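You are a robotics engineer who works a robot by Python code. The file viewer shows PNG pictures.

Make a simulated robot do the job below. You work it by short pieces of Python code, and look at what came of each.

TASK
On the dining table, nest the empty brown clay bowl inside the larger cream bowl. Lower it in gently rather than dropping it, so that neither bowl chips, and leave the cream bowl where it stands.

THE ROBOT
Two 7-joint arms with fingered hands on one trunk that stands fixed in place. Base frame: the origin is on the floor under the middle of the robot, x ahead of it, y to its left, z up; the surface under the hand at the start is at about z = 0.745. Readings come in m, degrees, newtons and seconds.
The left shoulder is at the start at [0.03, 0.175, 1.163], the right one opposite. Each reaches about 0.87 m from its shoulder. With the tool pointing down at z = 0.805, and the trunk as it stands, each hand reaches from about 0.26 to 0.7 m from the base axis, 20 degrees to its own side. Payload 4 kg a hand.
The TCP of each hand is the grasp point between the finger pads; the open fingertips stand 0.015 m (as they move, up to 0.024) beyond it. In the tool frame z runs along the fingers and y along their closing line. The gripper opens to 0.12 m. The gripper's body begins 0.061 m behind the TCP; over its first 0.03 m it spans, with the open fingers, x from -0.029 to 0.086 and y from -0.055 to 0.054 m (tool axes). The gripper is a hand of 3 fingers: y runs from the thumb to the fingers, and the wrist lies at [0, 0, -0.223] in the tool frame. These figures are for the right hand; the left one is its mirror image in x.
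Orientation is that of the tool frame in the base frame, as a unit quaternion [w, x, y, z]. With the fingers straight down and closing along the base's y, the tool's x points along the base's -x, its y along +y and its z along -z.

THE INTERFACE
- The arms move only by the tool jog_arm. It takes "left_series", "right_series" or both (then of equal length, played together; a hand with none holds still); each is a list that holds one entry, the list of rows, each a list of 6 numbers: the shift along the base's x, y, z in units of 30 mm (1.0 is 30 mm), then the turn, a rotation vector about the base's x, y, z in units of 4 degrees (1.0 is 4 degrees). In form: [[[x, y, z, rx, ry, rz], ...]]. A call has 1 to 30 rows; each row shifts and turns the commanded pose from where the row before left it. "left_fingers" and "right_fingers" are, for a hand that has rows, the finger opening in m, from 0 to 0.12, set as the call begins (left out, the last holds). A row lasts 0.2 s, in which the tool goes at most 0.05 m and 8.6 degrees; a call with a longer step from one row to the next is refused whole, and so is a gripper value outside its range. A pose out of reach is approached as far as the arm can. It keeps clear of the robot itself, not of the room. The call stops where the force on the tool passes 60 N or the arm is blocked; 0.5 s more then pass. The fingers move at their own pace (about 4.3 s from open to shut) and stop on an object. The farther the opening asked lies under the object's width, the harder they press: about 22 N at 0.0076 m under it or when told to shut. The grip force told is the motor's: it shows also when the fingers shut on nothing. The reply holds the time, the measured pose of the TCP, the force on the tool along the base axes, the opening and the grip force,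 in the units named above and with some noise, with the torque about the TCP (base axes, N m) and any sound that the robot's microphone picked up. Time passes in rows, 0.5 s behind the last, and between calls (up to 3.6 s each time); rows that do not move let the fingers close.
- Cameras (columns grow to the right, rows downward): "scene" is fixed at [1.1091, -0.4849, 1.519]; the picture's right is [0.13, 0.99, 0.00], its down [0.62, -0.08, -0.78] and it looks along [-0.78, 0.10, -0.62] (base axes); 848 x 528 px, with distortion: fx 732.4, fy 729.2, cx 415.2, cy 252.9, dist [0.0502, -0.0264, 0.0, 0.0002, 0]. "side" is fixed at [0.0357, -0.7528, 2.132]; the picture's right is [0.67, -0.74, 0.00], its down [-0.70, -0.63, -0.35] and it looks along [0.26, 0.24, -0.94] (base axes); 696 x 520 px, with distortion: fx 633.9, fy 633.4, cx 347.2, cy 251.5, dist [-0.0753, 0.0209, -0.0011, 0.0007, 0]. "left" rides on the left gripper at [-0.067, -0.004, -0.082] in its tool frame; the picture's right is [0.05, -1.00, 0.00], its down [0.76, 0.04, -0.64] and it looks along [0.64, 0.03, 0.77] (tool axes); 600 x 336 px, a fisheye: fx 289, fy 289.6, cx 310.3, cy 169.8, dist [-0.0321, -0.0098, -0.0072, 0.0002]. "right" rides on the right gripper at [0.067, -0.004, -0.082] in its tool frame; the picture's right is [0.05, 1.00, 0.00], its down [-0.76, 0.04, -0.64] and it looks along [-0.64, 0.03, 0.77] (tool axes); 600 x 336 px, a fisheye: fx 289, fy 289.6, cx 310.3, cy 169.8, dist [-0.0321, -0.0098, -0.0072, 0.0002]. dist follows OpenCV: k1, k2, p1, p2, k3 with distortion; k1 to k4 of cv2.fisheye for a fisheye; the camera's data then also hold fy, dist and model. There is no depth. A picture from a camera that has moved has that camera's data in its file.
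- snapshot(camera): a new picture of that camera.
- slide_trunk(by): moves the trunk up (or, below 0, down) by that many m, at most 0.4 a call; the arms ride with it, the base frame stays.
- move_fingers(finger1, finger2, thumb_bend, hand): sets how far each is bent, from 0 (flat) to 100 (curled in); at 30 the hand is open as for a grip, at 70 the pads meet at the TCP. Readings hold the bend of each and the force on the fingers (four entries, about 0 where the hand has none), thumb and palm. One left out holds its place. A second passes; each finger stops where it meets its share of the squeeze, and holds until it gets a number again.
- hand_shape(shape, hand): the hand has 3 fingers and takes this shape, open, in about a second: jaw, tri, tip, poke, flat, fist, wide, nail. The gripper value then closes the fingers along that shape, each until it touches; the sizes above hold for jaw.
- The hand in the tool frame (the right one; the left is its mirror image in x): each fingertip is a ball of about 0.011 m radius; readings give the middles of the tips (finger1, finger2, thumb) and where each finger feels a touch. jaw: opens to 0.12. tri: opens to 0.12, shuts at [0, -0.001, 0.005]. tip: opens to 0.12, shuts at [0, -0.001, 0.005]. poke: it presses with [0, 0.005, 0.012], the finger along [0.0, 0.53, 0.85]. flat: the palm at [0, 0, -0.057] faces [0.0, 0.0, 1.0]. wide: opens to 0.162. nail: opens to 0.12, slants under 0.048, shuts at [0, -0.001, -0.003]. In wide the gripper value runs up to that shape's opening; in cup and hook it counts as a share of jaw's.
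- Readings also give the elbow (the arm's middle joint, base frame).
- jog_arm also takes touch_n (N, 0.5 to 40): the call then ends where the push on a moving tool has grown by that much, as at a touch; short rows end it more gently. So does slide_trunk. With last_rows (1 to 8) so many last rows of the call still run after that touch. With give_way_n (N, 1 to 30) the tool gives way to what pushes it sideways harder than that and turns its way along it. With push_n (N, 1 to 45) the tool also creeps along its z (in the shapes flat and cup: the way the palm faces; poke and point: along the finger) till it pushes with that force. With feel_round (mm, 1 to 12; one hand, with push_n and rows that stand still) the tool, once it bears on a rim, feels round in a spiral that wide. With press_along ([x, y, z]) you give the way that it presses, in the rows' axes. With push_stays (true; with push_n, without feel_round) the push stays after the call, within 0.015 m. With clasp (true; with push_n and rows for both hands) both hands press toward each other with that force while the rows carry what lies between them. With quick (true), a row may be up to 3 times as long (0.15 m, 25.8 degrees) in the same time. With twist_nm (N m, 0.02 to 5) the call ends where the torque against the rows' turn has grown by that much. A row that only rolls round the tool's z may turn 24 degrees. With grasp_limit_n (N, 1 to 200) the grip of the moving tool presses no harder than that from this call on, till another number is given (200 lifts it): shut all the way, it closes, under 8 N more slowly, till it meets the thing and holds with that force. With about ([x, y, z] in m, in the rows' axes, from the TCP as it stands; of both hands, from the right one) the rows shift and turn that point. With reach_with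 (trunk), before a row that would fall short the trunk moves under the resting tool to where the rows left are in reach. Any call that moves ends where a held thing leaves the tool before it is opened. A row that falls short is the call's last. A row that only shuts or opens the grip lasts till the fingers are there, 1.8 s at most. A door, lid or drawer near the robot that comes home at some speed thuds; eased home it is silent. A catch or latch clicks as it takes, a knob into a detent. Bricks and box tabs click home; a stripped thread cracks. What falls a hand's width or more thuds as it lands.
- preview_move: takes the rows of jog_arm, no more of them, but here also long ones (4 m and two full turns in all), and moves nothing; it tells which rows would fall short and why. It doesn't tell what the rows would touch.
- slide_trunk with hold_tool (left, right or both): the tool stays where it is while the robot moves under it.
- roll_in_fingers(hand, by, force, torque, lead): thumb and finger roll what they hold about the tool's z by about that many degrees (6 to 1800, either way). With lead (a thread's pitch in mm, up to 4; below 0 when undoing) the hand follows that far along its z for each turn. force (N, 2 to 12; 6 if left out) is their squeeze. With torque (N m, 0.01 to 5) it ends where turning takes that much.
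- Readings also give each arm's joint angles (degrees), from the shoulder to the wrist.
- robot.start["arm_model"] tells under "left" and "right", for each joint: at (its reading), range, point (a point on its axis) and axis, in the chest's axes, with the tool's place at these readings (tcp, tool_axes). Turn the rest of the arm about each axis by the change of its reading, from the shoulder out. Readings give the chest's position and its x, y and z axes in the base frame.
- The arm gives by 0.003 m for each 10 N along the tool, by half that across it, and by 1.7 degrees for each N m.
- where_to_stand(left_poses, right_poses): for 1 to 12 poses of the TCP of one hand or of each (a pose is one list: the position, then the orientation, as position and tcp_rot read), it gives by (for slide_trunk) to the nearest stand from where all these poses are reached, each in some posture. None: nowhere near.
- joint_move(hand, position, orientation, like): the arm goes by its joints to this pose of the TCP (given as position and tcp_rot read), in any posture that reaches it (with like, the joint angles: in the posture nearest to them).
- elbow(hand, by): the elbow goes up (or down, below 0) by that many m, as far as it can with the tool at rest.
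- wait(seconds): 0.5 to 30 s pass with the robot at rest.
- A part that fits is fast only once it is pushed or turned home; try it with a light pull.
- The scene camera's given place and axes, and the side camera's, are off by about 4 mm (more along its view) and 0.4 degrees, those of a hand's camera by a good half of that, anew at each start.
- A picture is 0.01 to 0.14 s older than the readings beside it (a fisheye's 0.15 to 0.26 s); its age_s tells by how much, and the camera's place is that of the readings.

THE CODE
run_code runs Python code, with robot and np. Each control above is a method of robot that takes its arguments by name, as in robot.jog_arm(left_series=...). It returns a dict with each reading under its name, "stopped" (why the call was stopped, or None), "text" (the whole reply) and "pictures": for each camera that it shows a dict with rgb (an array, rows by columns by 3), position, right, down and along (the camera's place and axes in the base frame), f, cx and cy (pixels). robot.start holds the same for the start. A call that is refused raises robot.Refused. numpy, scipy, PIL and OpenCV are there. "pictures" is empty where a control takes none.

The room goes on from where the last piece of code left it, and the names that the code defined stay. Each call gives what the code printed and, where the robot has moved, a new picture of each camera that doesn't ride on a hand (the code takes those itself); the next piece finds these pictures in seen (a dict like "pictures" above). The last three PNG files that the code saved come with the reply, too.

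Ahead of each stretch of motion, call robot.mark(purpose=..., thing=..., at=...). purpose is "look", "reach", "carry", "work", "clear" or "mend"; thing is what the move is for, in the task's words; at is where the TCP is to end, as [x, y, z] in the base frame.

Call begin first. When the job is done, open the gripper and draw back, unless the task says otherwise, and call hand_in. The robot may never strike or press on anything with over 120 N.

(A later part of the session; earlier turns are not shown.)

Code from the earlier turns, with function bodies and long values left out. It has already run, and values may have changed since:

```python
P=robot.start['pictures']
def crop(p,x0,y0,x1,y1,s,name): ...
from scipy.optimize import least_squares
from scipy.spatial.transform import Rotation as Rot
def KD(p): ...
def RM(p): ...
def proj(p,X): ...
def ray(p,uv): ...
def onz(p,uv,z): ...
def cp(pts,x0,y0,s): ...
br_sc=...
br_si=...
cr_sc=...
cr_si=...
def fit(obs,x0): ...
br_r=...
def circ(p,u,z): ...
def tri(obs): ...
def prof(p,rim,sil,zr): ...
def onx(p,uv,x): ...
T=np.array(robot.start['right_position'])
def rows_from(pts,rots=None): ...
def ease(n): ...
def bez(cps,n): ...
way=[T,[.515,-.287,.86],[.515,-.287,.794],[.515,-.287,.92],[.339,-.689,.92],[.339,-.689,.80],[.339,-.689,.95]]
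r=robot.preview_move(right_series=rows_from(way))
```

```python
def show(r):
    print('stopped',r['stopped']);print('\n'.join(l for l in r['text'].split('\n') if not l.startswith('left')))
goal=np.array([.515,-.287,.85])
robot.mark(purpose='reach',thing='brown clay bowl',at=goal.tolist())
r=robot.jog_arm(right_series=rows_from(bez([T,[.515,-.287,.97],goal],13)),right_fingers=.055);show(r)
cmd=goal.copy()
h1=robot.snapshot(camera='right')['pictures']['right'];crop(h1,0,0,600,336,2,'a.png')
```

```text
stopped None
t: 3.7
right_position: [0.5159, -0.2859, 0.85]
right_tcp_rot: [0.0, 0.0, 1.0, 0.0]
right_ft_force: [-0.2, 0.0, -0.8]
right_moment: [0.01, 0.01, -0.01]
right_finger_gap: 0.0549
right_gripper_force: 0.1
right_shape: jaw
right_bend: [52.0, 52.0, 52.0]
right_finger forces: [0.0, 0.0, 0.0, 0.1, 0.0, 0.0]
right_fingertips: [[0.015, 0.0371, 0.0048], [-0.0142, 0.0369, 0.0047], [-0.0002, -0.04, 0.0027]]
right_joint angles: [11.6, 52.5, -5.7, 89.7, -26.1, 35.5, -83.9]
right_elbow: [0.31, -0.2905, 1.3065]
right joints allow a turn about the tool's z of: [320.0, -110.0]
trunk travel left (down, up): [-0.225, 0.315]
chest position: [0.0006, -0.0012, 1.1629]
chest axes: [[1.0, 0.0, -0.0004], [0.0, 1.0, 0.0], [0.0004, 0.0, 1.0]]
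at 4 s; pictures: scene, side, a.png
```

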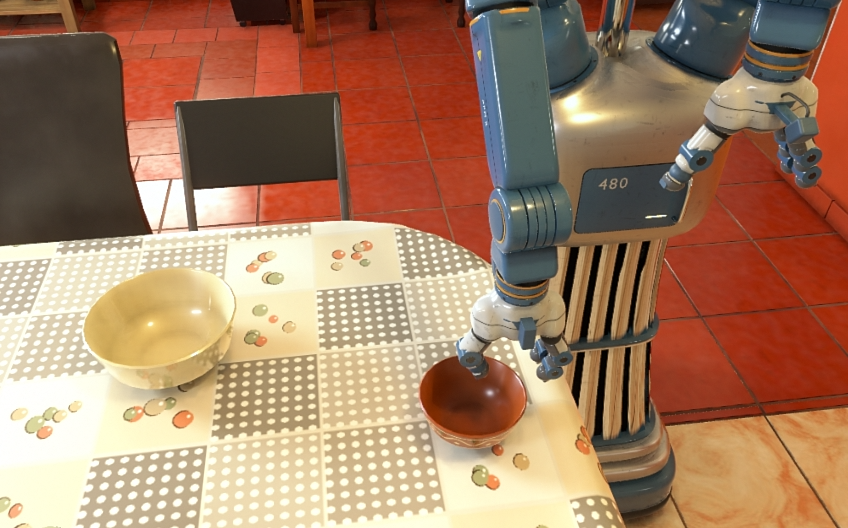

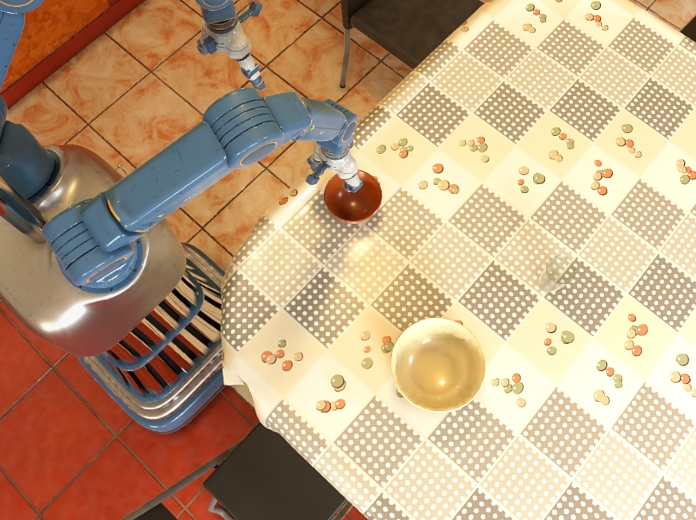

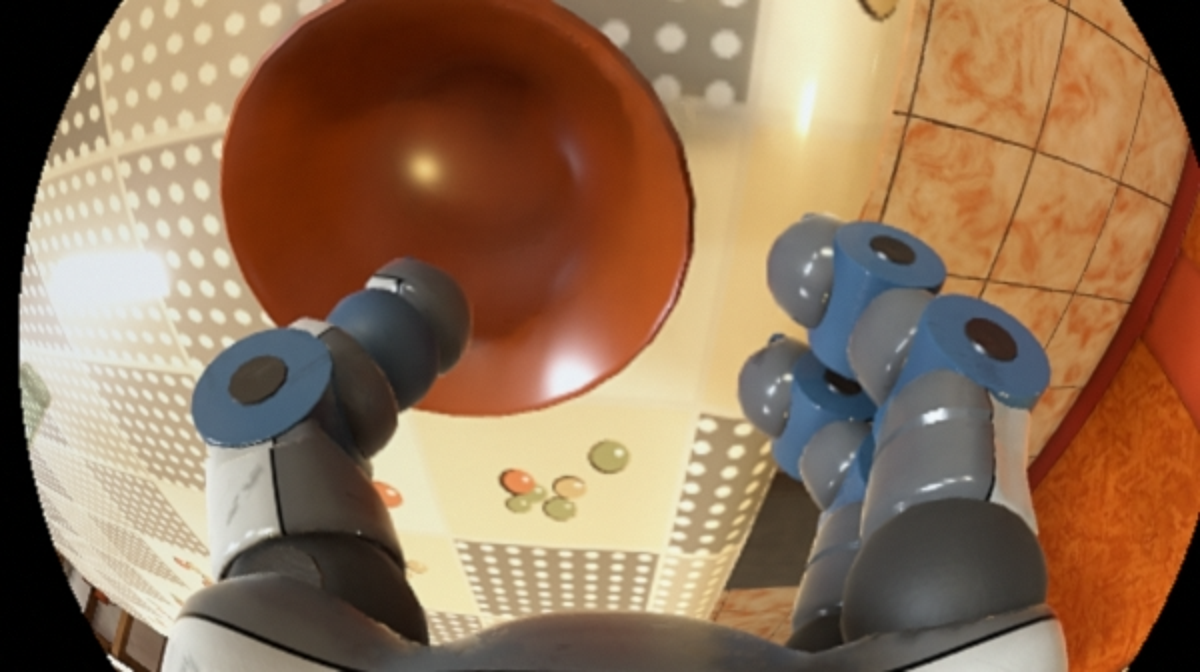

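```python
br_h=cp([(221,190),(232,115),(265,58),(320,10),(570,10),(625,55),(672,125),(694,210),(685,285),(650,343),(590,390),(520,413),(450,415),(265,310),(235,255)],0,0,2)
print(fit([(h1,br_h),(P['right'],br_r)],[.5,-.3,.8,.06]))
print(fit([(h1,br_h),(P['right'],br_r),(P['scene'],br_sc)],[.5,-.3,.8,.06]))
for z in (.804,.807,.81,.813):print(z,circ(h1,br_h,z))
T1=np.array(r['right_position'])
for p,t,pip,dip,tp in [(P['right'],T,(1016,350),(990,271),(259,378)),(h1,T1,(991,339),(892,250),(257,379))]:
    for w in (.026,.028):
        print(w,(onx(p,cp([pip,dip],0,0,2),t[0]-w)-t).round(4).tolist(),(onx(p,cp([tp],0,0,2),t[0]-w+.013)-t).round(4))
print(proj(h1,T1+np.array(r['right_fingertips'])*[-1,1,-1])*2)
print(proj(seen['scene'],T1+np.array(r['right_fingertips'])*[-1,1,-1]))
crop(seen['scene'],430,280,590,410,7,'a.png')
```

```text
(array([ 0.52108159, -0.33455564,  0.80717648,  0.06768118]), np.float64(0.0013820291964638937), np.float64(0.0007204669646319665))
(array([ 0.51685731, -0.33412959,  0.81214711,  0.06639303]), np.float64(0.004036049229153377), np.float64(0.0015208277092975922))
0.804 [ 0.52400715 -0.33595173  0.06968175]
0.807 [ 0.52224717 -0.33487894  0.06807247]
0.81 [ 0.52048719 -0.33380615  0.06646319]
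0.813 [ 0.51872721 -0.33273336  0.06485392]
0.026 [[-0.026, 0.0559, 0.0318], [-0.026, 0.0637, 0.0105]] [[-0.013 -0.054  0.03 ]]
0.028 [[-0.028, 0.0531, 0.0342], [-0.028, 0.0604, 0.014]] [[-0.015  -0.0521  0.0319]]
0.026 [[-0.026, 0.0524, 0.03], [-0.026, 0.0439, 0.0075]] [[-0.013  -0.0557  0.031 ]]
0.028 [[-0.028, 0.0498, 0.0325], [-0.028, 0.0417, 0.0112]] [[-0.015  -0.0538  0.0329]]
[[819.82050456 261.23191479]
 [784.53628268 374.61235375]
 [416.95226991 314.03886125]]
[[538.52465834 359.8750355 ]
 [544.74149899 377.33986181]
 [480.28895595 373.78347543]]
at 4 s; pictures: a.png
```

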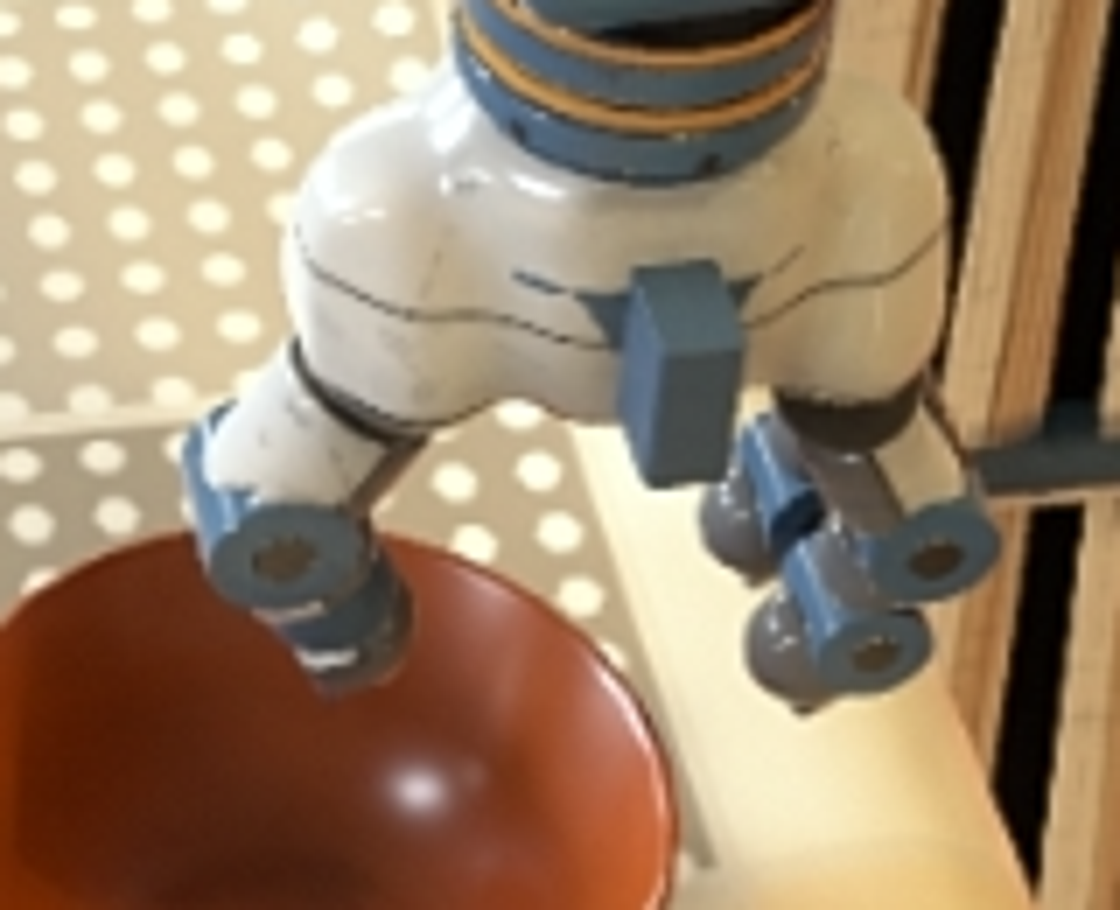

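```python
goal=np.array([.5195,-.2742,.793])
robot.mark(purpose='reach',thing='brown clay bowl',at=goal.tolist())
n=8
r=robot.jog_arm(right_series=rows_from(bez([cmd,[.5195,-.271,.83],goal],n),ease(n)[:,None]*[-8,0,0]),right_fingers=.036);show(r)
cmd=goal.copy()
h2=robot.snapshot(camera='right')['pictures']['right'];crop(h2,0,0,600,336,2,'a.png')
if r['stopped'] is None and np.linalg.norm(r['right_ft_force'])<3:
    r=robot.jog_arm(right_series=[[[0]*6]*3],right_fingers=0.0);show(r)
    h3=robot.snapshot(camera='right')['pictures']['right'];crop(h3,0,0,600,336,2,'b.png')
    s3=robot.snapshot(camera='scene')['pictures']['scene'];crop(s3,400,300,600,470,6,'c.png')
```

```text
stopped None
t: 5.7
right_position: [0.5192, -0.2735, 0.7942]
right_tcp_rot: [-0.002, 0.0, 0.997, -0.072]
right_ft_force: [-0.4, -0.1, 0.7]
right_moment: [-0.01, 0.04, -0.01]
right_finger_gap: 0.0369
right_gripper_force: 0.0
right_shape: jaw
right_bend: [58.0, 58.0, 58.0]
right_finger forces: [0.0, 0.0, 0.1, 0.0, 0.1, 0.0]
right_fingertips: [[0.0155, 0.0296, 0.0042], [-0.0152, 0.0291, 0.0035], [-0.0011, -0.0299, 0.0024]]
right_joint angles: [3.5, 62.8, -14.3, 86.5, -30.8, 30.3, -73.0]
right_elbow: [0.3429, -0.2403, 1.2671]
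right joints allow a turn about the tool's z of: [290.0, -120.0]
trunk travel left (down, up): [-0.225, 0.315]
chest position: [0.0007, -0.0012, 1.1629]
chest axes: [[1.0, 0.0, -0.0005], [0.0, 1.0, 0.0], [0.0005, 0.0, 1.0]]
stopped None
t: 7.9
right_position: [0.5192, -0.2736, 0.7938]
right_tcp_rot: [-0.002, 0.0, 0.997, -0.071]
right_ft_force: [0.9, 0.1, -0.3]
right_mean force: [-0.23, -0.31, 0.21]
right_moment: [0.05, 0.02, -0.02]
right_finger_gap: 0.0021
right_gripper_force: 21.8
right_shape: jaw
right_bend: [72.0, 72.0, 74.0]
right_finger forces: [9.7, 9.3, 0.0, 0.0, 19.0, 0.0]
right_fingertips: [[0.0146, 0.0108, 0.0077], [-0.0159, 0.0091, 0.0065], [-0.0007, -0.0115, 0.002]]
right_touch: [[0.0146, 0.0016, 0.0057], [-0.0145, 0.001, 0.0066], [0.0004, -0.0026, 0.0037]]
right_joint angles: [3.6, 62.9, -14.3, 86.4, -30.8, 30.3, -73.1]
right_elbow: [0.3429, -0.2403, 1.2671]
right joints allow a turn about the tool's z of: [290.0, -120.0]
trunk travel left (down, up): [-0.225, 0.315]
chest position: [0.0008, -0.0013, 1.1629]
chest axes: [[1.0, 0.0, -0.0006], [0.0, 1.0, 0.0001], [0.0006, -0.0001, 1.0]]
at 8 s; pictures: scene, side, a.png, b.png, c.png
```

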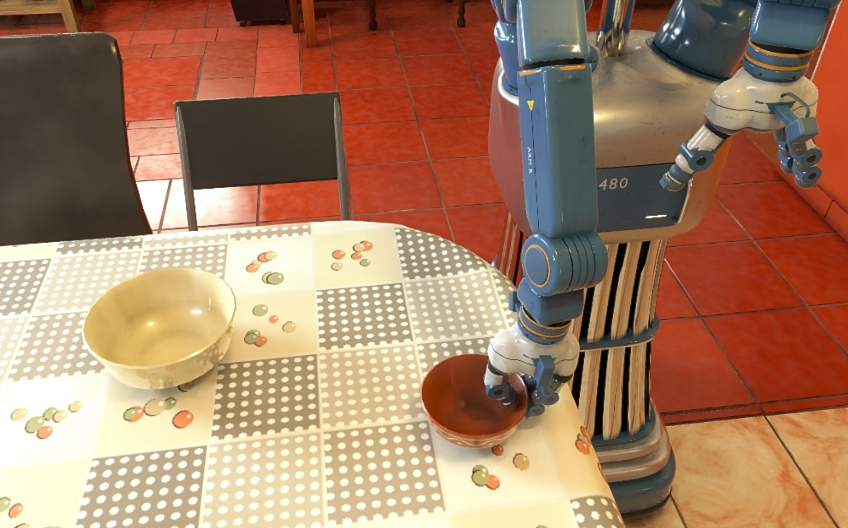

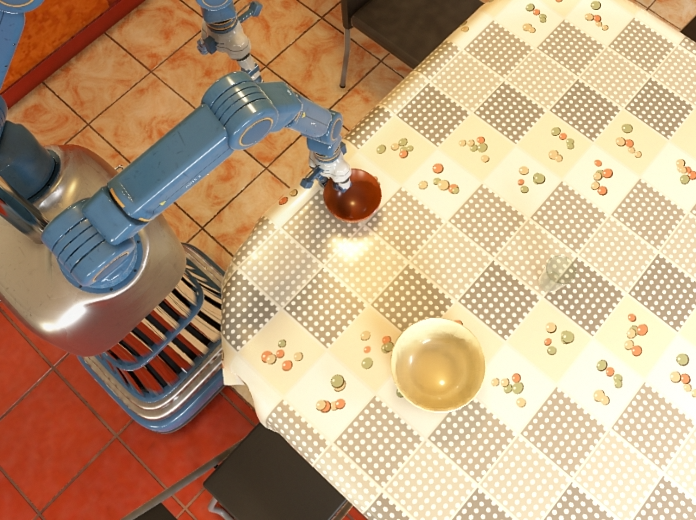

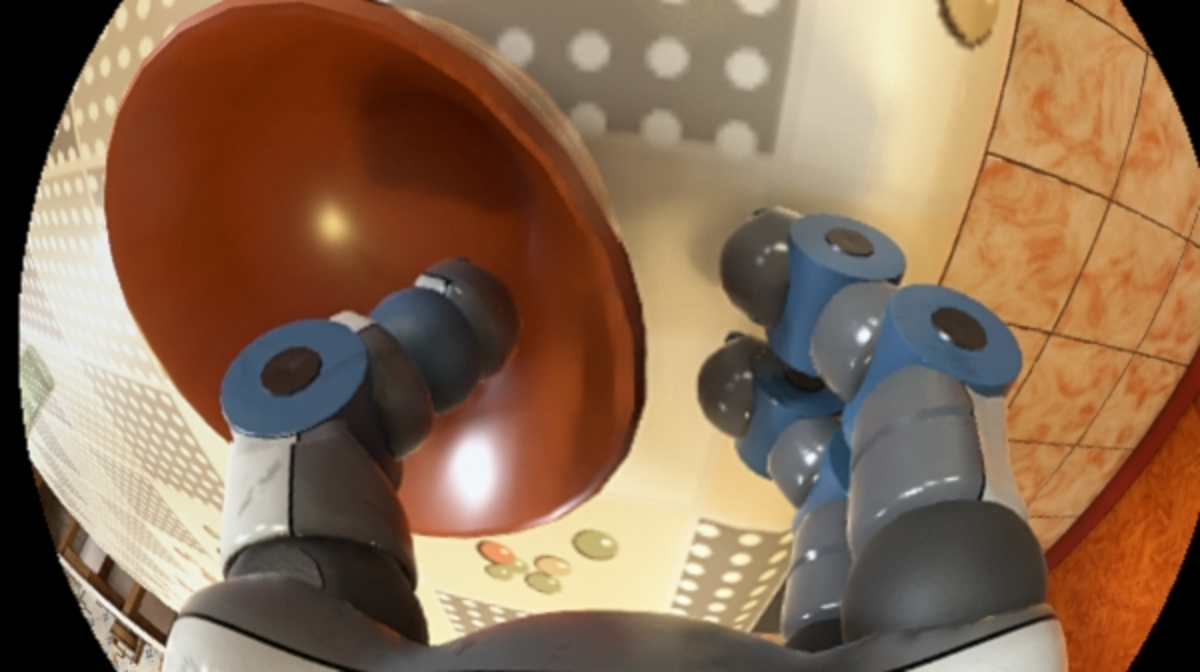

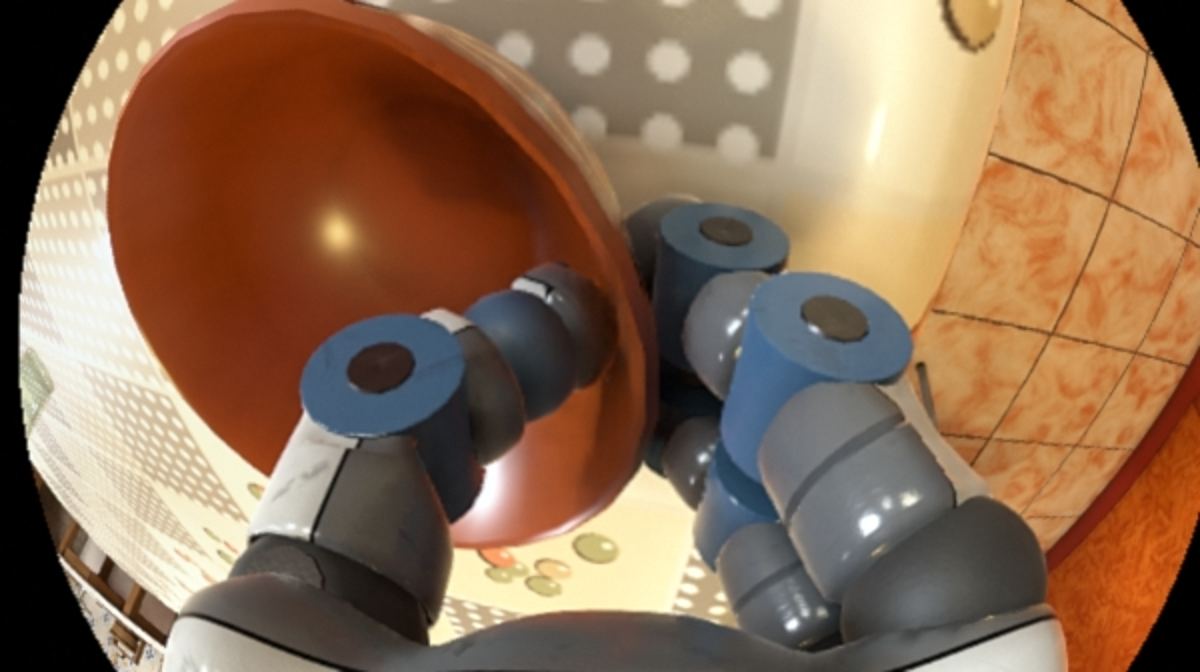

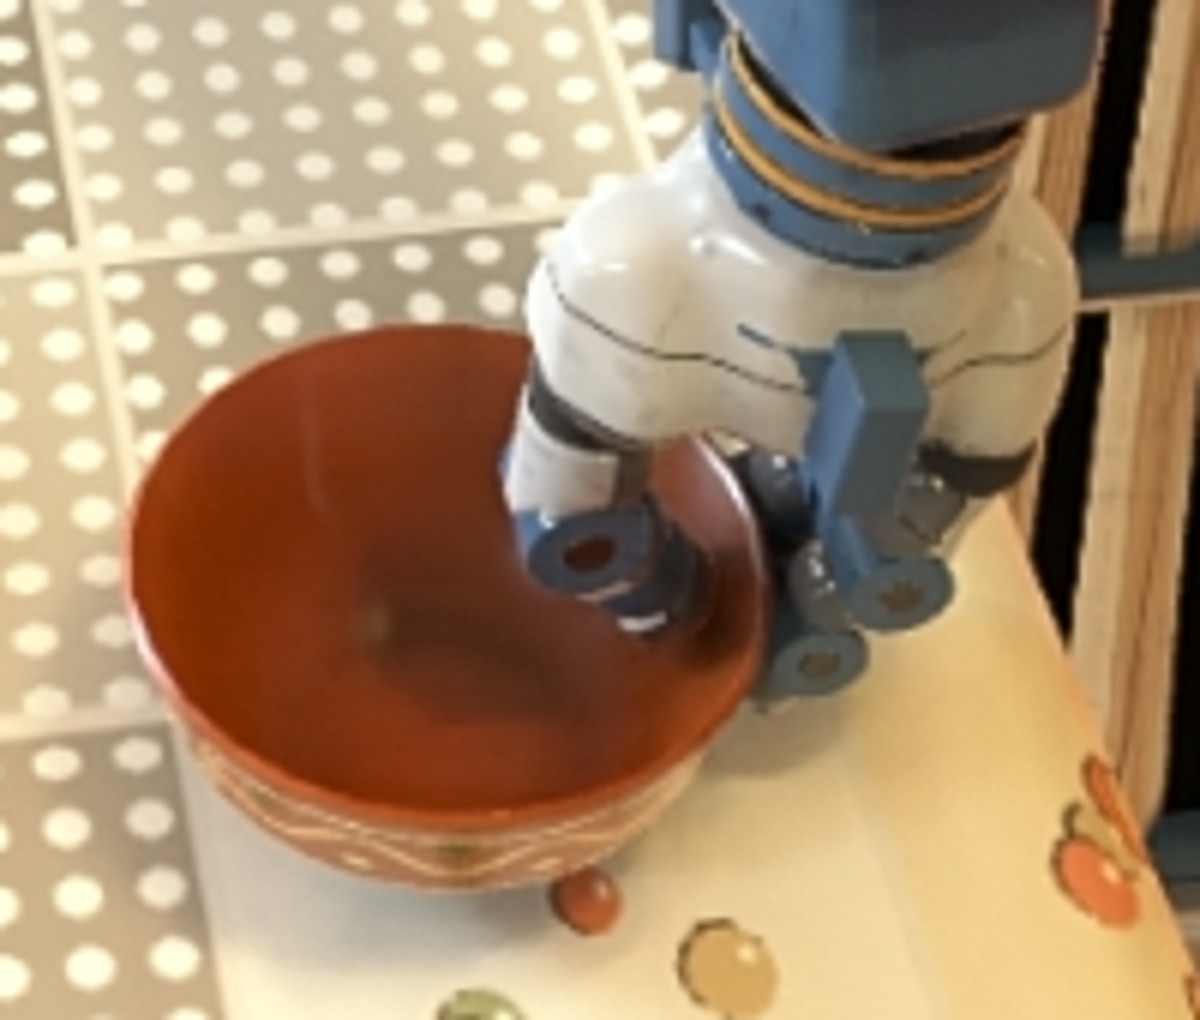

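```python
def pose(r):
    q=r['right_tcp_rot'];return np.array(r['right_position']),Rot.from_quat([q[1],q[2],q[3],q[0]]).as_matrix()
Tg,Rg=pose(r)
print('joints tool',((onx(h3,cp([(835,317),(726,230)],0,0,2),Tg[0]-.026)-Tg)@Rg).round(4))
goal=cmd+[0,0,.045]
robot.mark(purpose='carry',thing='brown clay bowl',at=goal.tolist())
r=robot.jog_arm(right_series=rows_from(bez([cmd,goal],7)));show(r)
cmd=goal.copy()
h4=robot.snapshot(camera='right')['pictures']['right'];crop(h4,0,0,600,336,2,'a.png')
s4=robot.snapshot(camera='scene')['pictures']['scene'];crop(s4,400,290,600,470,6,'b.png')
```

```text
joints tool [[ 0.0261  0.0249 -0.0272]
 [ 0.026   0.0137 -0.0068]]
stopped None
t: 9.8
right_position: [0.5191, -0.2736, 0.8393]
right_tcp_rot: [-0.003, 0.0, 0.998, -0.068]
right_ft_force: [0.4, 0.5, -2.4]
right_moment: [0.12, -0.01, -0.01]
right_finger_gap: 0.0017
right_gripper_force: 22.2
right_shape: jaw
right_bend: [72.0, 72.0, 72.0]
right_finger forces: [9.9, 10.1, 0.0, 0.0, 20.0, 0.1]
right_fingertips: [[0.0146, 0.0108, 0.0077], [-0.0159, 0.0091, 0.0065], [0.0003, -0.0108, 0.0027]]
right_touch: [[0.0154, 0.0018, 0.0079], [-0.0154, 0.0019, 0.008], [0.0003, -0.003, 0.0025]]
right_joint angles: [2.3, 56.2, -13.4, 90.0, -30.5, 33.7, -74.0]
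right_elbow: [0.3267, -0.2472, 1.3033]
right joints allow a turn about the tool's z of: [310.0, -120.0]
trunk travel left (down, up): [-0.225, 0.315]
chest position: [0.0008, -0.0014, 1.1629]
chest axes: [[1.0, 0.0, -0.0006], [0.0, 1.0, 0.0001], [0.0006, -0.0001, 1.0]]
at 10 s; pictures: scene, side, a.png, b.png
```

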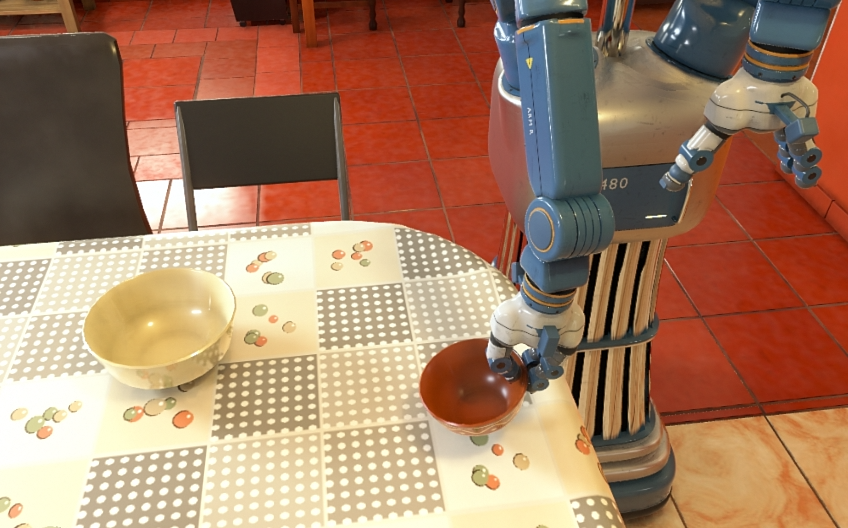

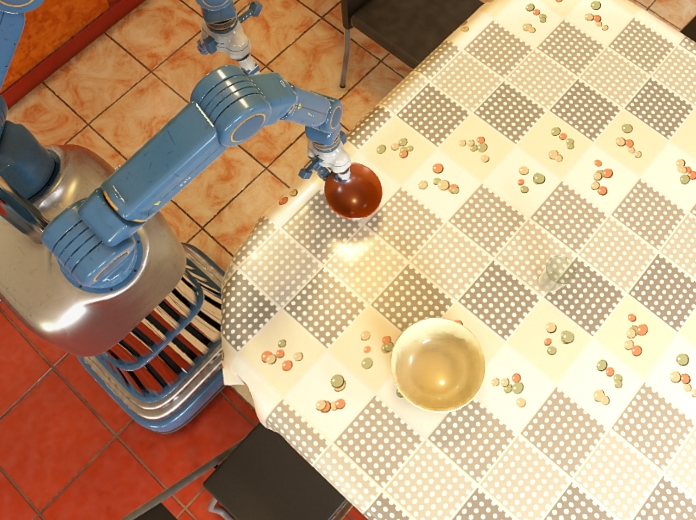

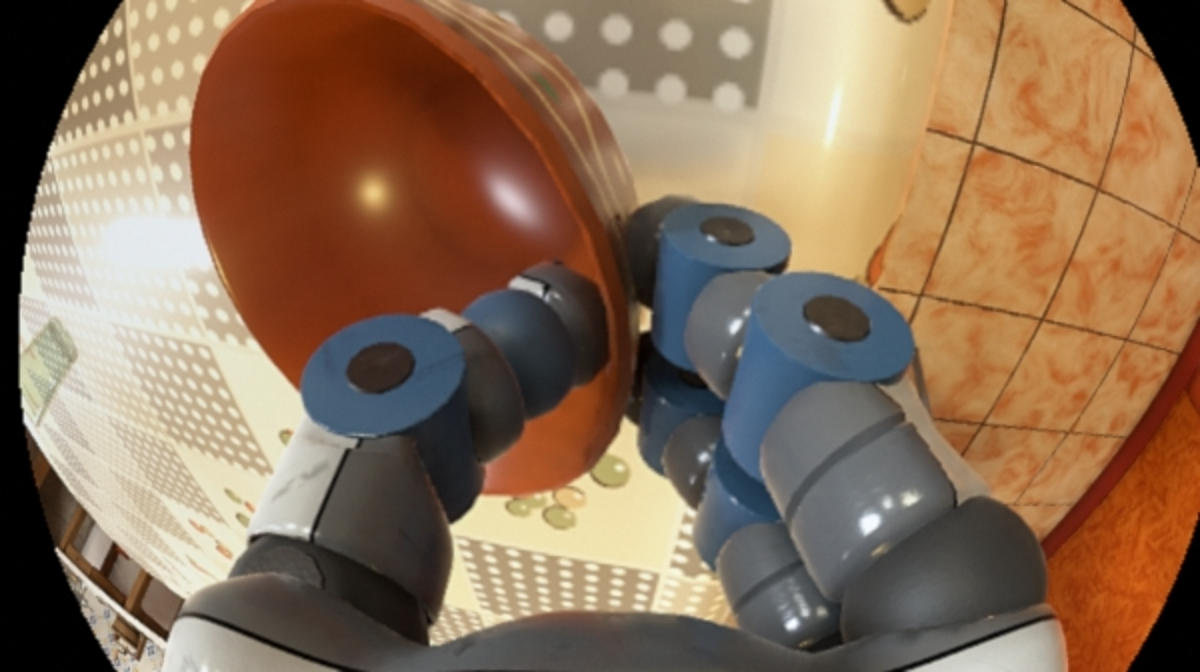

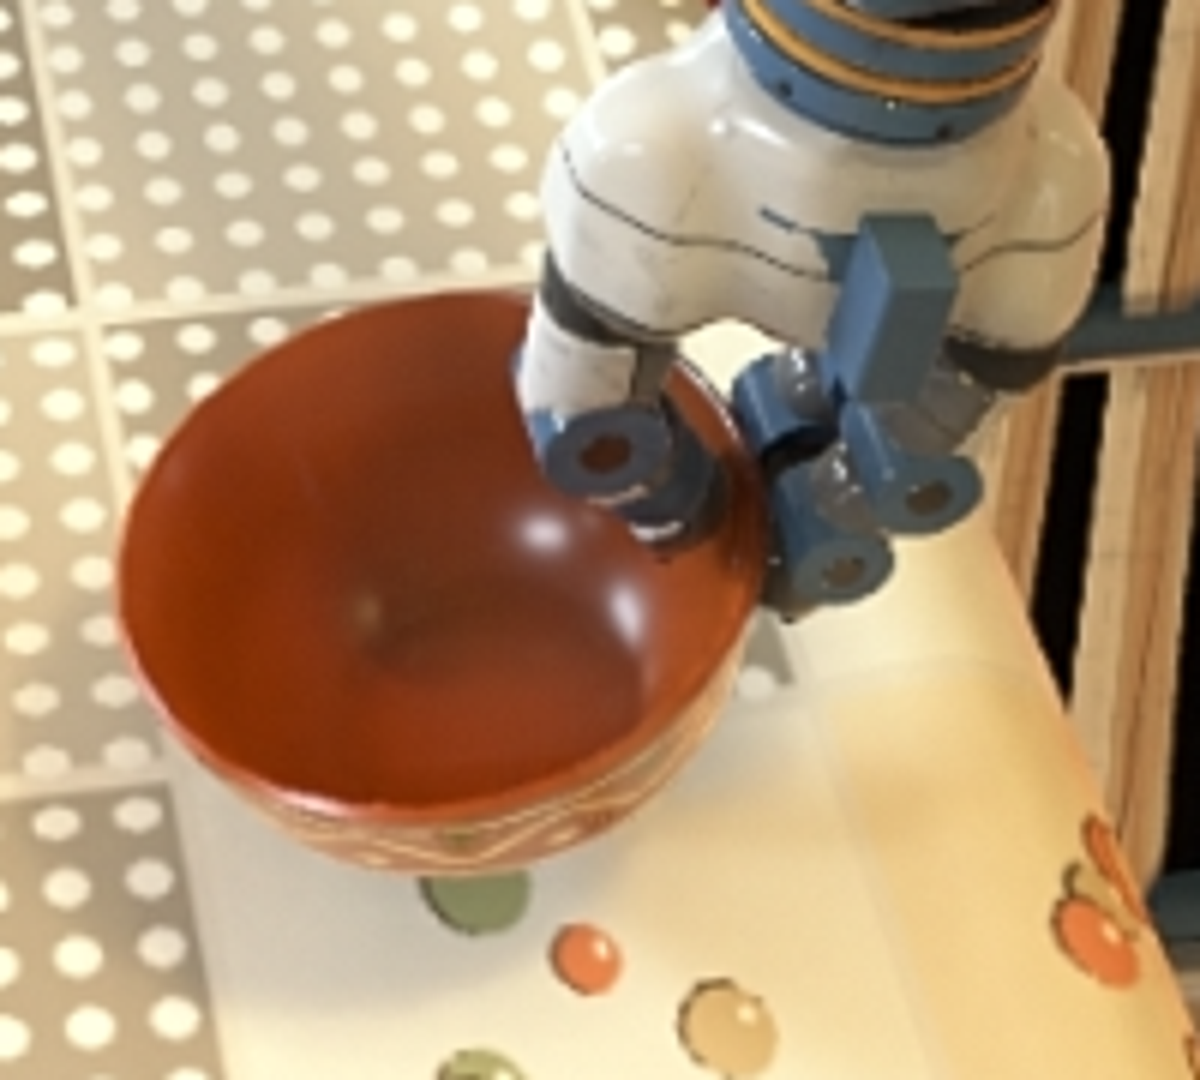

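```python
def fit3(obs,c0,R=.0677):
    def res(x):
        n=Rot.from_rotvec([x[3],x[4],0]).apply([0,0,1]);out=[]
        for p,u,off in obs:
            d=ray(p,u);o=p['position']+off
            X=o+d*(((x[:3]-o)@n)/(d@n))[:,None];out.append(np.linalg.norm(X-x[:3],axis=1)-R)
        return np.concatenate(out)
    s=least_squares(res,[*c0,.1,0]);return s.x[:3],np.degrees(s.x[3:]),s.fun.std()
u3=cp([(107,205),(115,140),(140,75),(180,28),(235,2),(390,10),(460,50),(530,118),(590,195),(640,290),(658,380),(643,460),(600,515),(550,540),(490,547),(260,470),(190,405),(130,305)],0,0,2)
u4=cp([(190,150),(200,80),(222,35),(255,2),(430,8),(490,65),(545,145),(600,235),(630,320),(634,390),(610,455),(570,487),(500,495),(295,385),(240,310),(203,225)],0,0,2)
us4=cp([(116,580),(135,490),(200,400),(300,328),(400,296),(490,289),(690,362),(745,440),(767,540),(740,635),(660,735),(550,797),(420,822),(300,808),(200,755),(135,665)],400,290,6)
T4,R4=pose(r)
z3=np.zeros(3)
a=fit3([(h3,u3,z3)],Tg+[0,-.06,.013]);print(a,a[0]-Tg)
a=fit3([(h4,u4,z3)],T4+[0,-.06,0]);print(a,a[0]-T4)
a=fit3([(s4,us4,np.array([.004,.001,-.0045]))],T4+[0,-.06,0]);print(a,a[0]-T4)
h5=robot.snapshot(camera='right');print(h5['t']);h5=h5['pictures']['right'];crop(h5,0,0,600,336,2,'a.png')
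```

```text
(array([ 0.52193436, -0.33368846,  0.8087544 ]), array([ 1.11364558, -0.11641748]), np.float64(0.00045187621711926303)) [ 0.00273436 -0.06008846  0.0149544 ]
(array([ 0.52265497, -0.3356508 ,  0.8339258 ]), array([14.20905549,  1.37381442]), np.float64(0.0006789802647490087)) [ 0.00355497 -0.0620508  -0.0053742 ]
(array([ 0.51308099, -0.33250765,  0.82519115]), array([12.84180792,  2.32453546]), np.float64(0.00022528516790082352)) [-0.00601901 -0.05890765 -0.01410885]
Traceback (most recent call last):
  File "code10", line 18, in <module>
    h5=robot.snapshot(camera='right');print(h5['t']);h5=h5['pictures']['right'];crop(h5,0,0,600,336,2,'a.png')
                                            ~~^^^^^
KeyError: 't'
at 10 s; pictures: none, as the robot has not moved
```

```python
goal=np.array([.340,-.685,.915])
robot.mark(purpose='carry',thing='brown clay bowl',at=goal.tolist())
n=22
path=bez([cmd,[.5195,-.29,.96],[.36,-.66,.99],goal],n)
r=robot.jog_arm(right_series=rows_from(path,ease(n)[:,None]*[-6,0,0]));show(r)
cmd=goal.copy()
h6=robot.snapshot(camera='right')['pictures']['right'];crop(h6,0,0,600,336,2,'a.png')
s6=robot.snapshot(camera='scene')['pictures']['scene'];crop(s6,50,200,270,405,5,'b.png')
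d6=robot.snapshot(camera='side')['pictures']['side'];crop(d6,380,295,510,425,8,'c.png')
```

```text
stopped None
t: 14.5
right_position: [0.3406, -0.6852, 0.9152]
right_tcp_rot: [-0.002, 0.002, 0.993, -0.121]
right_ft_force: [0.1, -0.1, -2.7]
right_moment: [0.13, 0.05, 0.04]
right_finger_gap: 0.0017
right_gripper_force: 21.9
right_shape: jaw
right_bend: [72.0, 72.0, 72.0]
right_finger forces: [10.1, 10.4, 0.0, 0.0, 20.2, 0.0]
right_fingertips: [[0.0146, 0.0108, 0.0077], [-0.0159, 0.0091, 0.0065], [0.0003, -0.0108, 0.0027]]
right_touch: [[0.0149, 0.002, 0.0077], [-0.0154, 0.0024, 0.0082], [-0.0005, -0.0028, 0.0022]]
right_joint angles: [49.6, 41.1, -8.4, 74.7, -22.4, 38.3, -129.9]
right_elbow: [0.184, -0.4336, 1.3108]
right joints allow a turn about the tool's z of: [350.0, -60.0]
trunk travel left (down, up): [-0.225, 0.315]
chest position: [0.0004, -0.0005, 1.1629]
chest axes: [[1.0, 0.0, -0.0005], [0.0, 1.0, 0.0005], [0.0005, -0.0005, 1.0]]
at 15 s; pictures: scene, side, a.png, b.png, c.png
```

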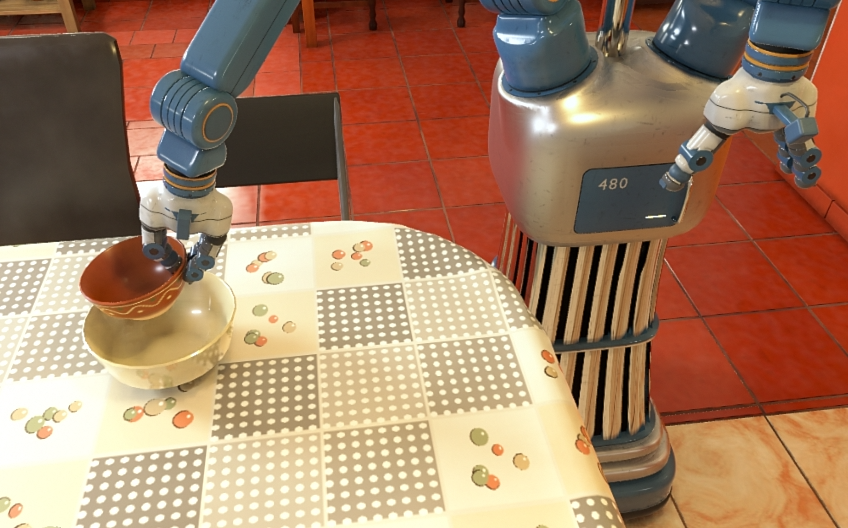

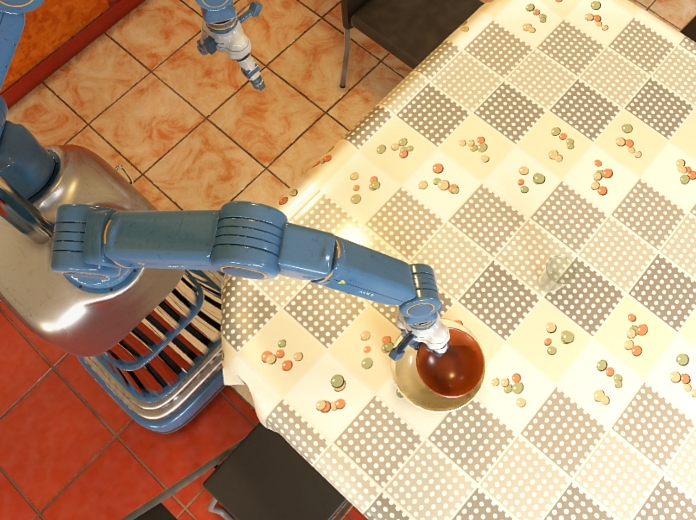

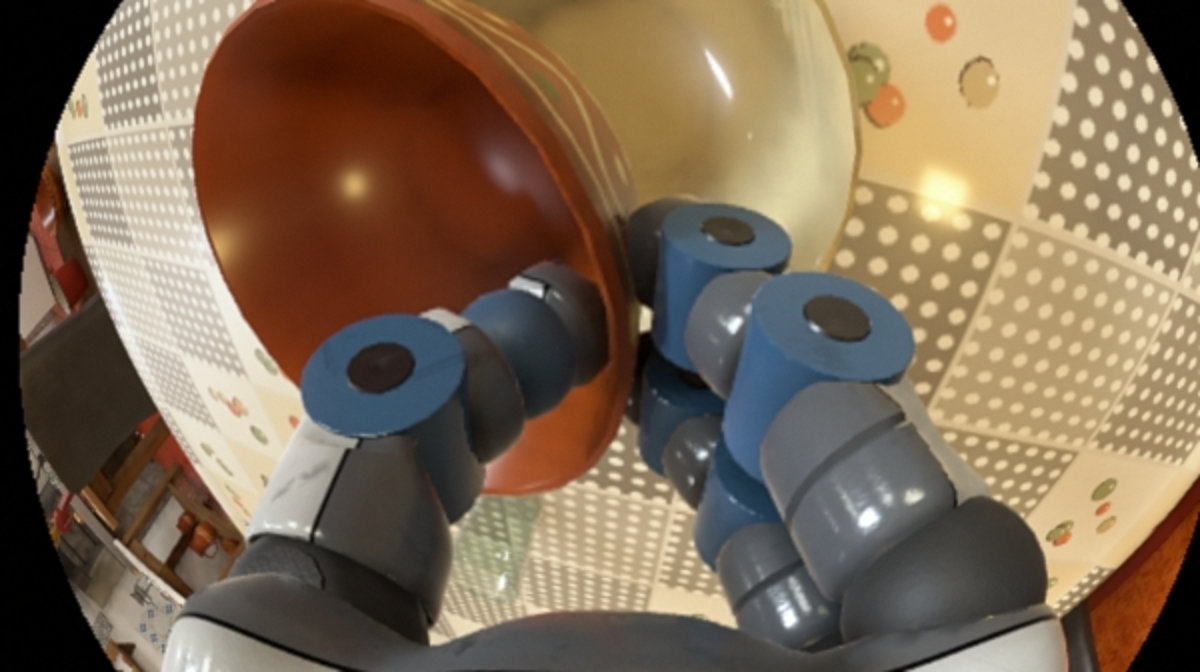

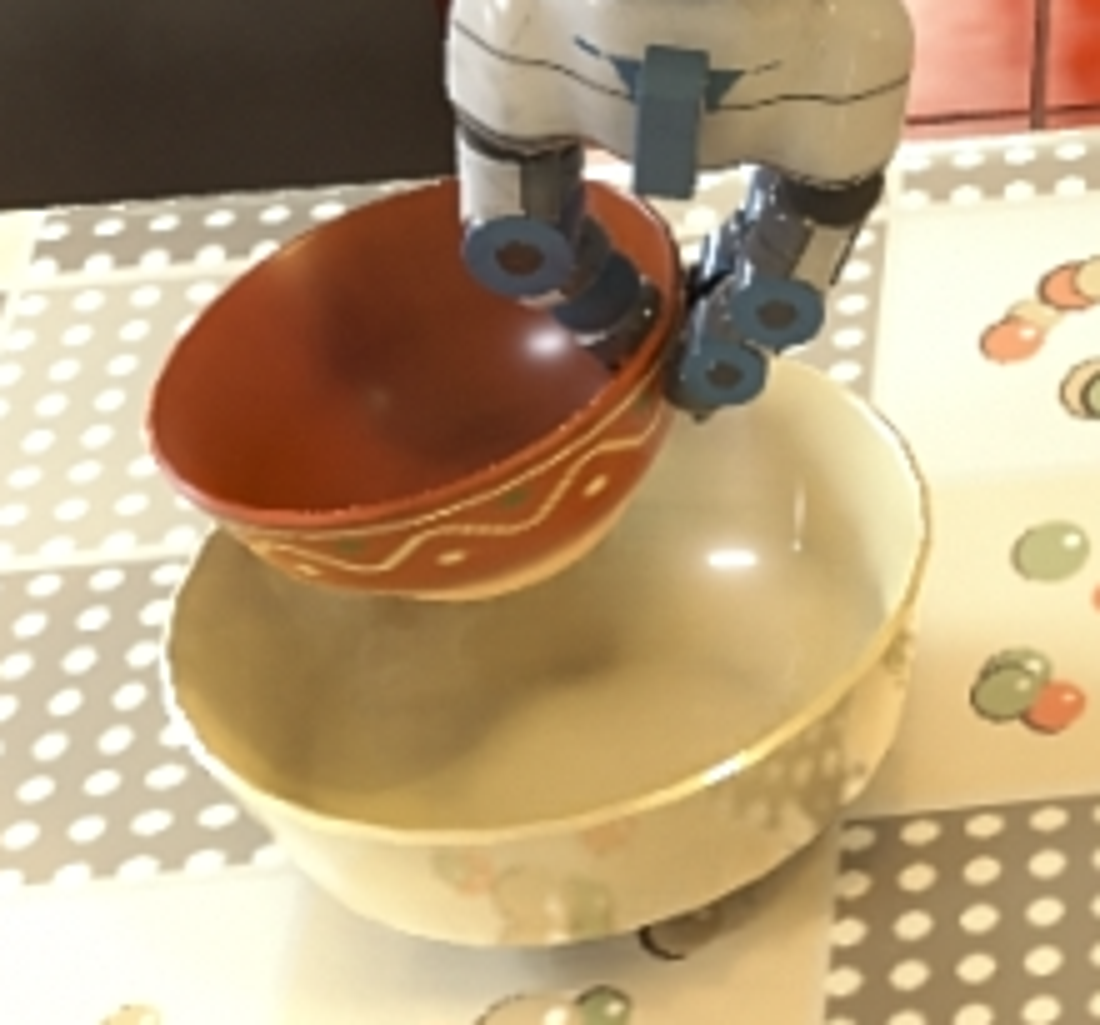

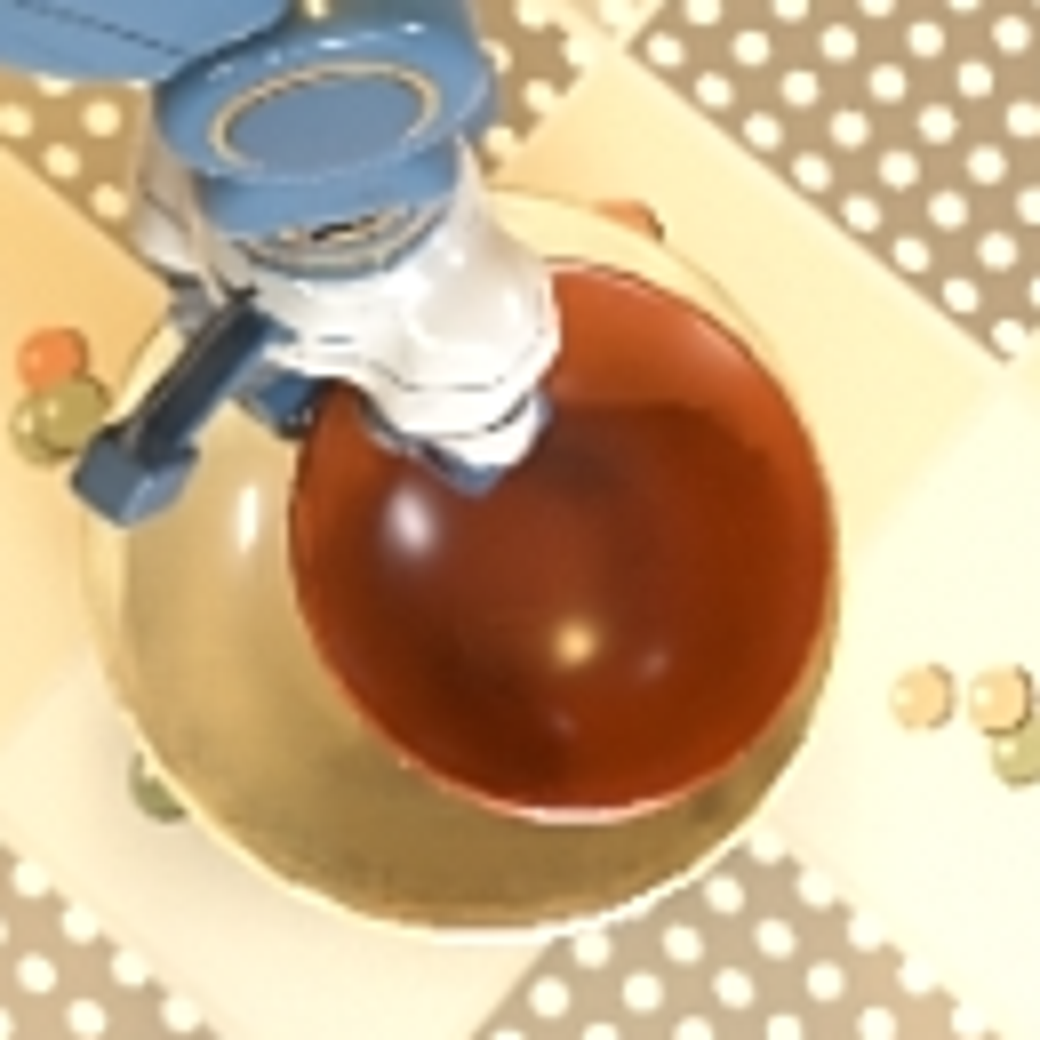

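```python
T6,R6=pose(r)
a=fit3([(h6,u4+[.5,0],z3)],T6+[0,-.06,0]);print('hand',a,a[0]-T6)
us6=cp([(146,425),(165,355),(215,295),(300,232),(400,188),(450,175),(610,182),(660,220),(683,285),(668,350),(610,415),(520,475),(400,518),(290,531),(210,515),(165,475)],50,200,5)
ud6=cp([(570,257),(670,280),(760,345),(820,450),(838,550),(815,665),(745,765),(660,812),(570,824),(470,802),(380,740),(310,630),(288,530),(305,430)],380,295,8)
print('fixed',fit3([(s6,us6,z3),(d6,ud6,z3)],T6+[0,-.06,0]))
print('scene',fit3([(s6,us6,z3)],T6+[0,-.06,0]))
print('side',fit3([(d6,ud6,z3)],T6+[0,-.06,0]))
uc6=cp([(820,2),(845,55),(857,110),(861,160),(850,215),(830,262)],0,0,2)
for z in (.826,.829,.833): print(z,onz(h6,uc6,z).round(4).tolist())
cr_r=cp([(75,420),(90,300),(135,200),(210,120),(310,88),(400,108),(480,175),(550,285),(605,420),(632,560),(620,700),(575,815),(500,882),(410,900),(300,868),(200,780),(125,650),(85,520)],30,5,7)
print(fit([(P['right'],cr_r),(h6,uc6)],[.34,-.73,.83,.1]),circ(P['right'],cr_r,.829))
print(fit([(P['right'],cr_r),(h6,uc6),(P['side'],cr_si),(P['scene'],cr_sc)],[.34,-.73,.83,.1]))
J=T6+np.array([[-.026,.0249,-.0272],[-.026,.0137,-.0068]])@R6.T
print((proj(s6,J)-[50,200]+.5)*5)
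```

```text
hand (array([ 0.3445294 , -0.74462879,  0.91626903]), array([8.26813023, 1.47554005]), np.float64(0.0006816827523682564)) [ 0.0039294  -0.05942879  0.00106903]
fixed (array([ 0.3387265 , -0.74722044,  0.91644059]), array([6.63394021, 2.26479455]), np.float64(0.0007148552268133506))
scene (array([ 0.33898415, -0.74676303,  0.916704  ]), array([6.78956289, 2.49205876]), np.float64(0.0005693537753528532))
side (array([ 0.33480992, -0.74768256,  0.93231897]), array([9.28596615, 1.41727344]), np.float64(0.00034656028733823105))
0.826 [[0.2844, -0.65, 0.826], [0.2989, -0.6404, 0.826], [0.315, -0.6337, 0.826], [0.3306, -0.629, 0.826], [0.35, -0.628, 0.826], [0.3687, -0.6303, 0.826]]
0.829 [[0.2842, -0.6502, 0.829], [0.2984, -0.6408, 0.829], [0.3143, -0.6343, 0.829], [0.3296, -0.6296, 0.829], [0.3487, -0.6287, 0.829], [0.367, -0.6309, 0.829]]
0.833 [[0.284, -0.6506, 0.833], [0.2979, -0.6414, 0.833], [0.3133, -0.635, 0.833], [0.3283, -0.6305, 0.833], [0.3469, -0.6296, 0.833], [0.3649, -0.6318, 0.833]]
(array([ 0.34209384, -0.72815239,  0.83167235,  0.09833145]), np.float64(0.004179841984646937), np.float64(0.0016347749191994501)) [ 0.34278668 -0.73111169  0.09920713]
(array([ 0.33982105, -0.72940732,  0.83261438,  0.09858648]), np.float64(0.0064686833819773), np.float64(0.0020691343104319213))
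[[766.55684858 322.14596612]
 [714.68126407 379.15671861]]
at 15 s; pictures: none, as the robot has not moved
```

```python
robot.mark(purpose='carry',thing='brown clay bowl',at=[.340,-.685,.812])
goal=np.array([.340,-.685,.832])
r=robot.jog_arm(right_series=rows_from(bez([cmd,goal],11)));show(r)
cmd=goal.copy()
if r['stopped'] is None and r['right_ft_force'][2]<-1 and np.linalg.norm(r['right_ft_force'][:2])<2:
    r=robot.jog_arm(right_series=[[[0,0,-.002/.03,0,0,0]]*11],touch_n=1.5);show(r)
h7=robot.snapshot(camera='right')['pictures']['right'];crop(h7,0,0,600,336,2,'a.png')
s7=robot.snapshot(camera='scene')['pictures']['scene'];crop(s7,50,200,270,405,5,'b.png')
d7=robot.snapshot(camera='side')['pictures']['side'];crop(d7,380,295,510,425,8,'c.png')
```

```text
stopped None
t: 17.1
right_position: [0.3403, -0.6849, 0.8321]
right_tcp_rot: [-0.003, 0.003, 0.993, -0.122]
right_ft_force: [-0.6, -0.9, -2.1]
right_moment: [0.14, -0.01, 0.01]
right_finger_gap: 0.0017
right_gripper_force: 21.9
right_shape: jaw
right_bend: [72.0, 72.0, 72.0]
right_finger forces: [10.2, 10.6, 0.0, 0.1, 20.3, 0.0]
right_fingertips: [[0.0146, 0.0108, 0.0077], [-0.0159, 0.0091, 0.0065], [0.0003, -0.0108, 0.0027]]
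right_touch: [[0.0158, 0.0018, 0.0074], [-0.015, 0.0018, 0.0084], [0.0001, -0.003, 0.0024]]
right_joint angles: [51.5, 51.3, -8.7, 70.9, -23.3, 31.8, -127.9]
right_elbow: [0.2004, -0.4465, 1.2543]
right joints allow a turn about the tool's z of: [350.0, -60.0]
trunk travel left (down, up): [-0.225, 0.315]
chest position: [0.0003, -0.0003, 1.163]
chest axes: [[1.0, 0.0, -0.0005], [0.0, 1.0, 0.0003], [0.0005, -0.0003, 1.0]]
stopped stopped in row 9 (right hand): the force on the tool changed by as much as was asked; the commanded pose now lies on the row's line, as far along as the tool got
t: 19.4
right_position: [0.3398, -0.6851, 0.8195]
right_tcp_rot: [-0.002, 0.002, 0.993, -0.121]
right_ft_force: [0.0, -0.6, -2.2]
right_moment: [0.15, -0.04, -0.03]
right_finger_gap: 0.0016
right_gripper_force: 22.2
right_shape: jaw
right_bend: [67.0, 72.0, 72.0]
right_finger forces: [10.1, 11.3, 0.0, 0.0, 20.4, 0.0]
right_fingertips: [[0.0146, 0.0108, 0.0077], [-0.0159, 0.0091, 0.0065], [0.0003, -0.0108, 0.0027]]
right_touch: [[0.0154, 0.002, 0.0079], [-0.0154, 0.0017, 0.0072], [-0.0002, -0.0026, 0.0017]]
right_joint angles: [51.8, 53.1, -8.7, 69.9, -23.4, 30.9, -127.7]
right_elbow: [0.203, -0.4486, 1.2436]
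right joints allow a turn about the tool's z of: [350.0, -60.0]
trunk travel left (down, up): [-0.224, 0.316]
chest position: [0.0003, -0.0004, 1.163]
chest axes: [[1.0, 0.0, -0.0005], [0.0, 1.0, 0.0004], [0.0005, -0.0004, 1.0]]
stopped in row 9 (right hand): the force on the tool changed by as much as was asked; the commanded pose now lies on the row's line, as far along as the tool got
at 19 s; pictures: scene, side, a.png, b.png, c.png
```

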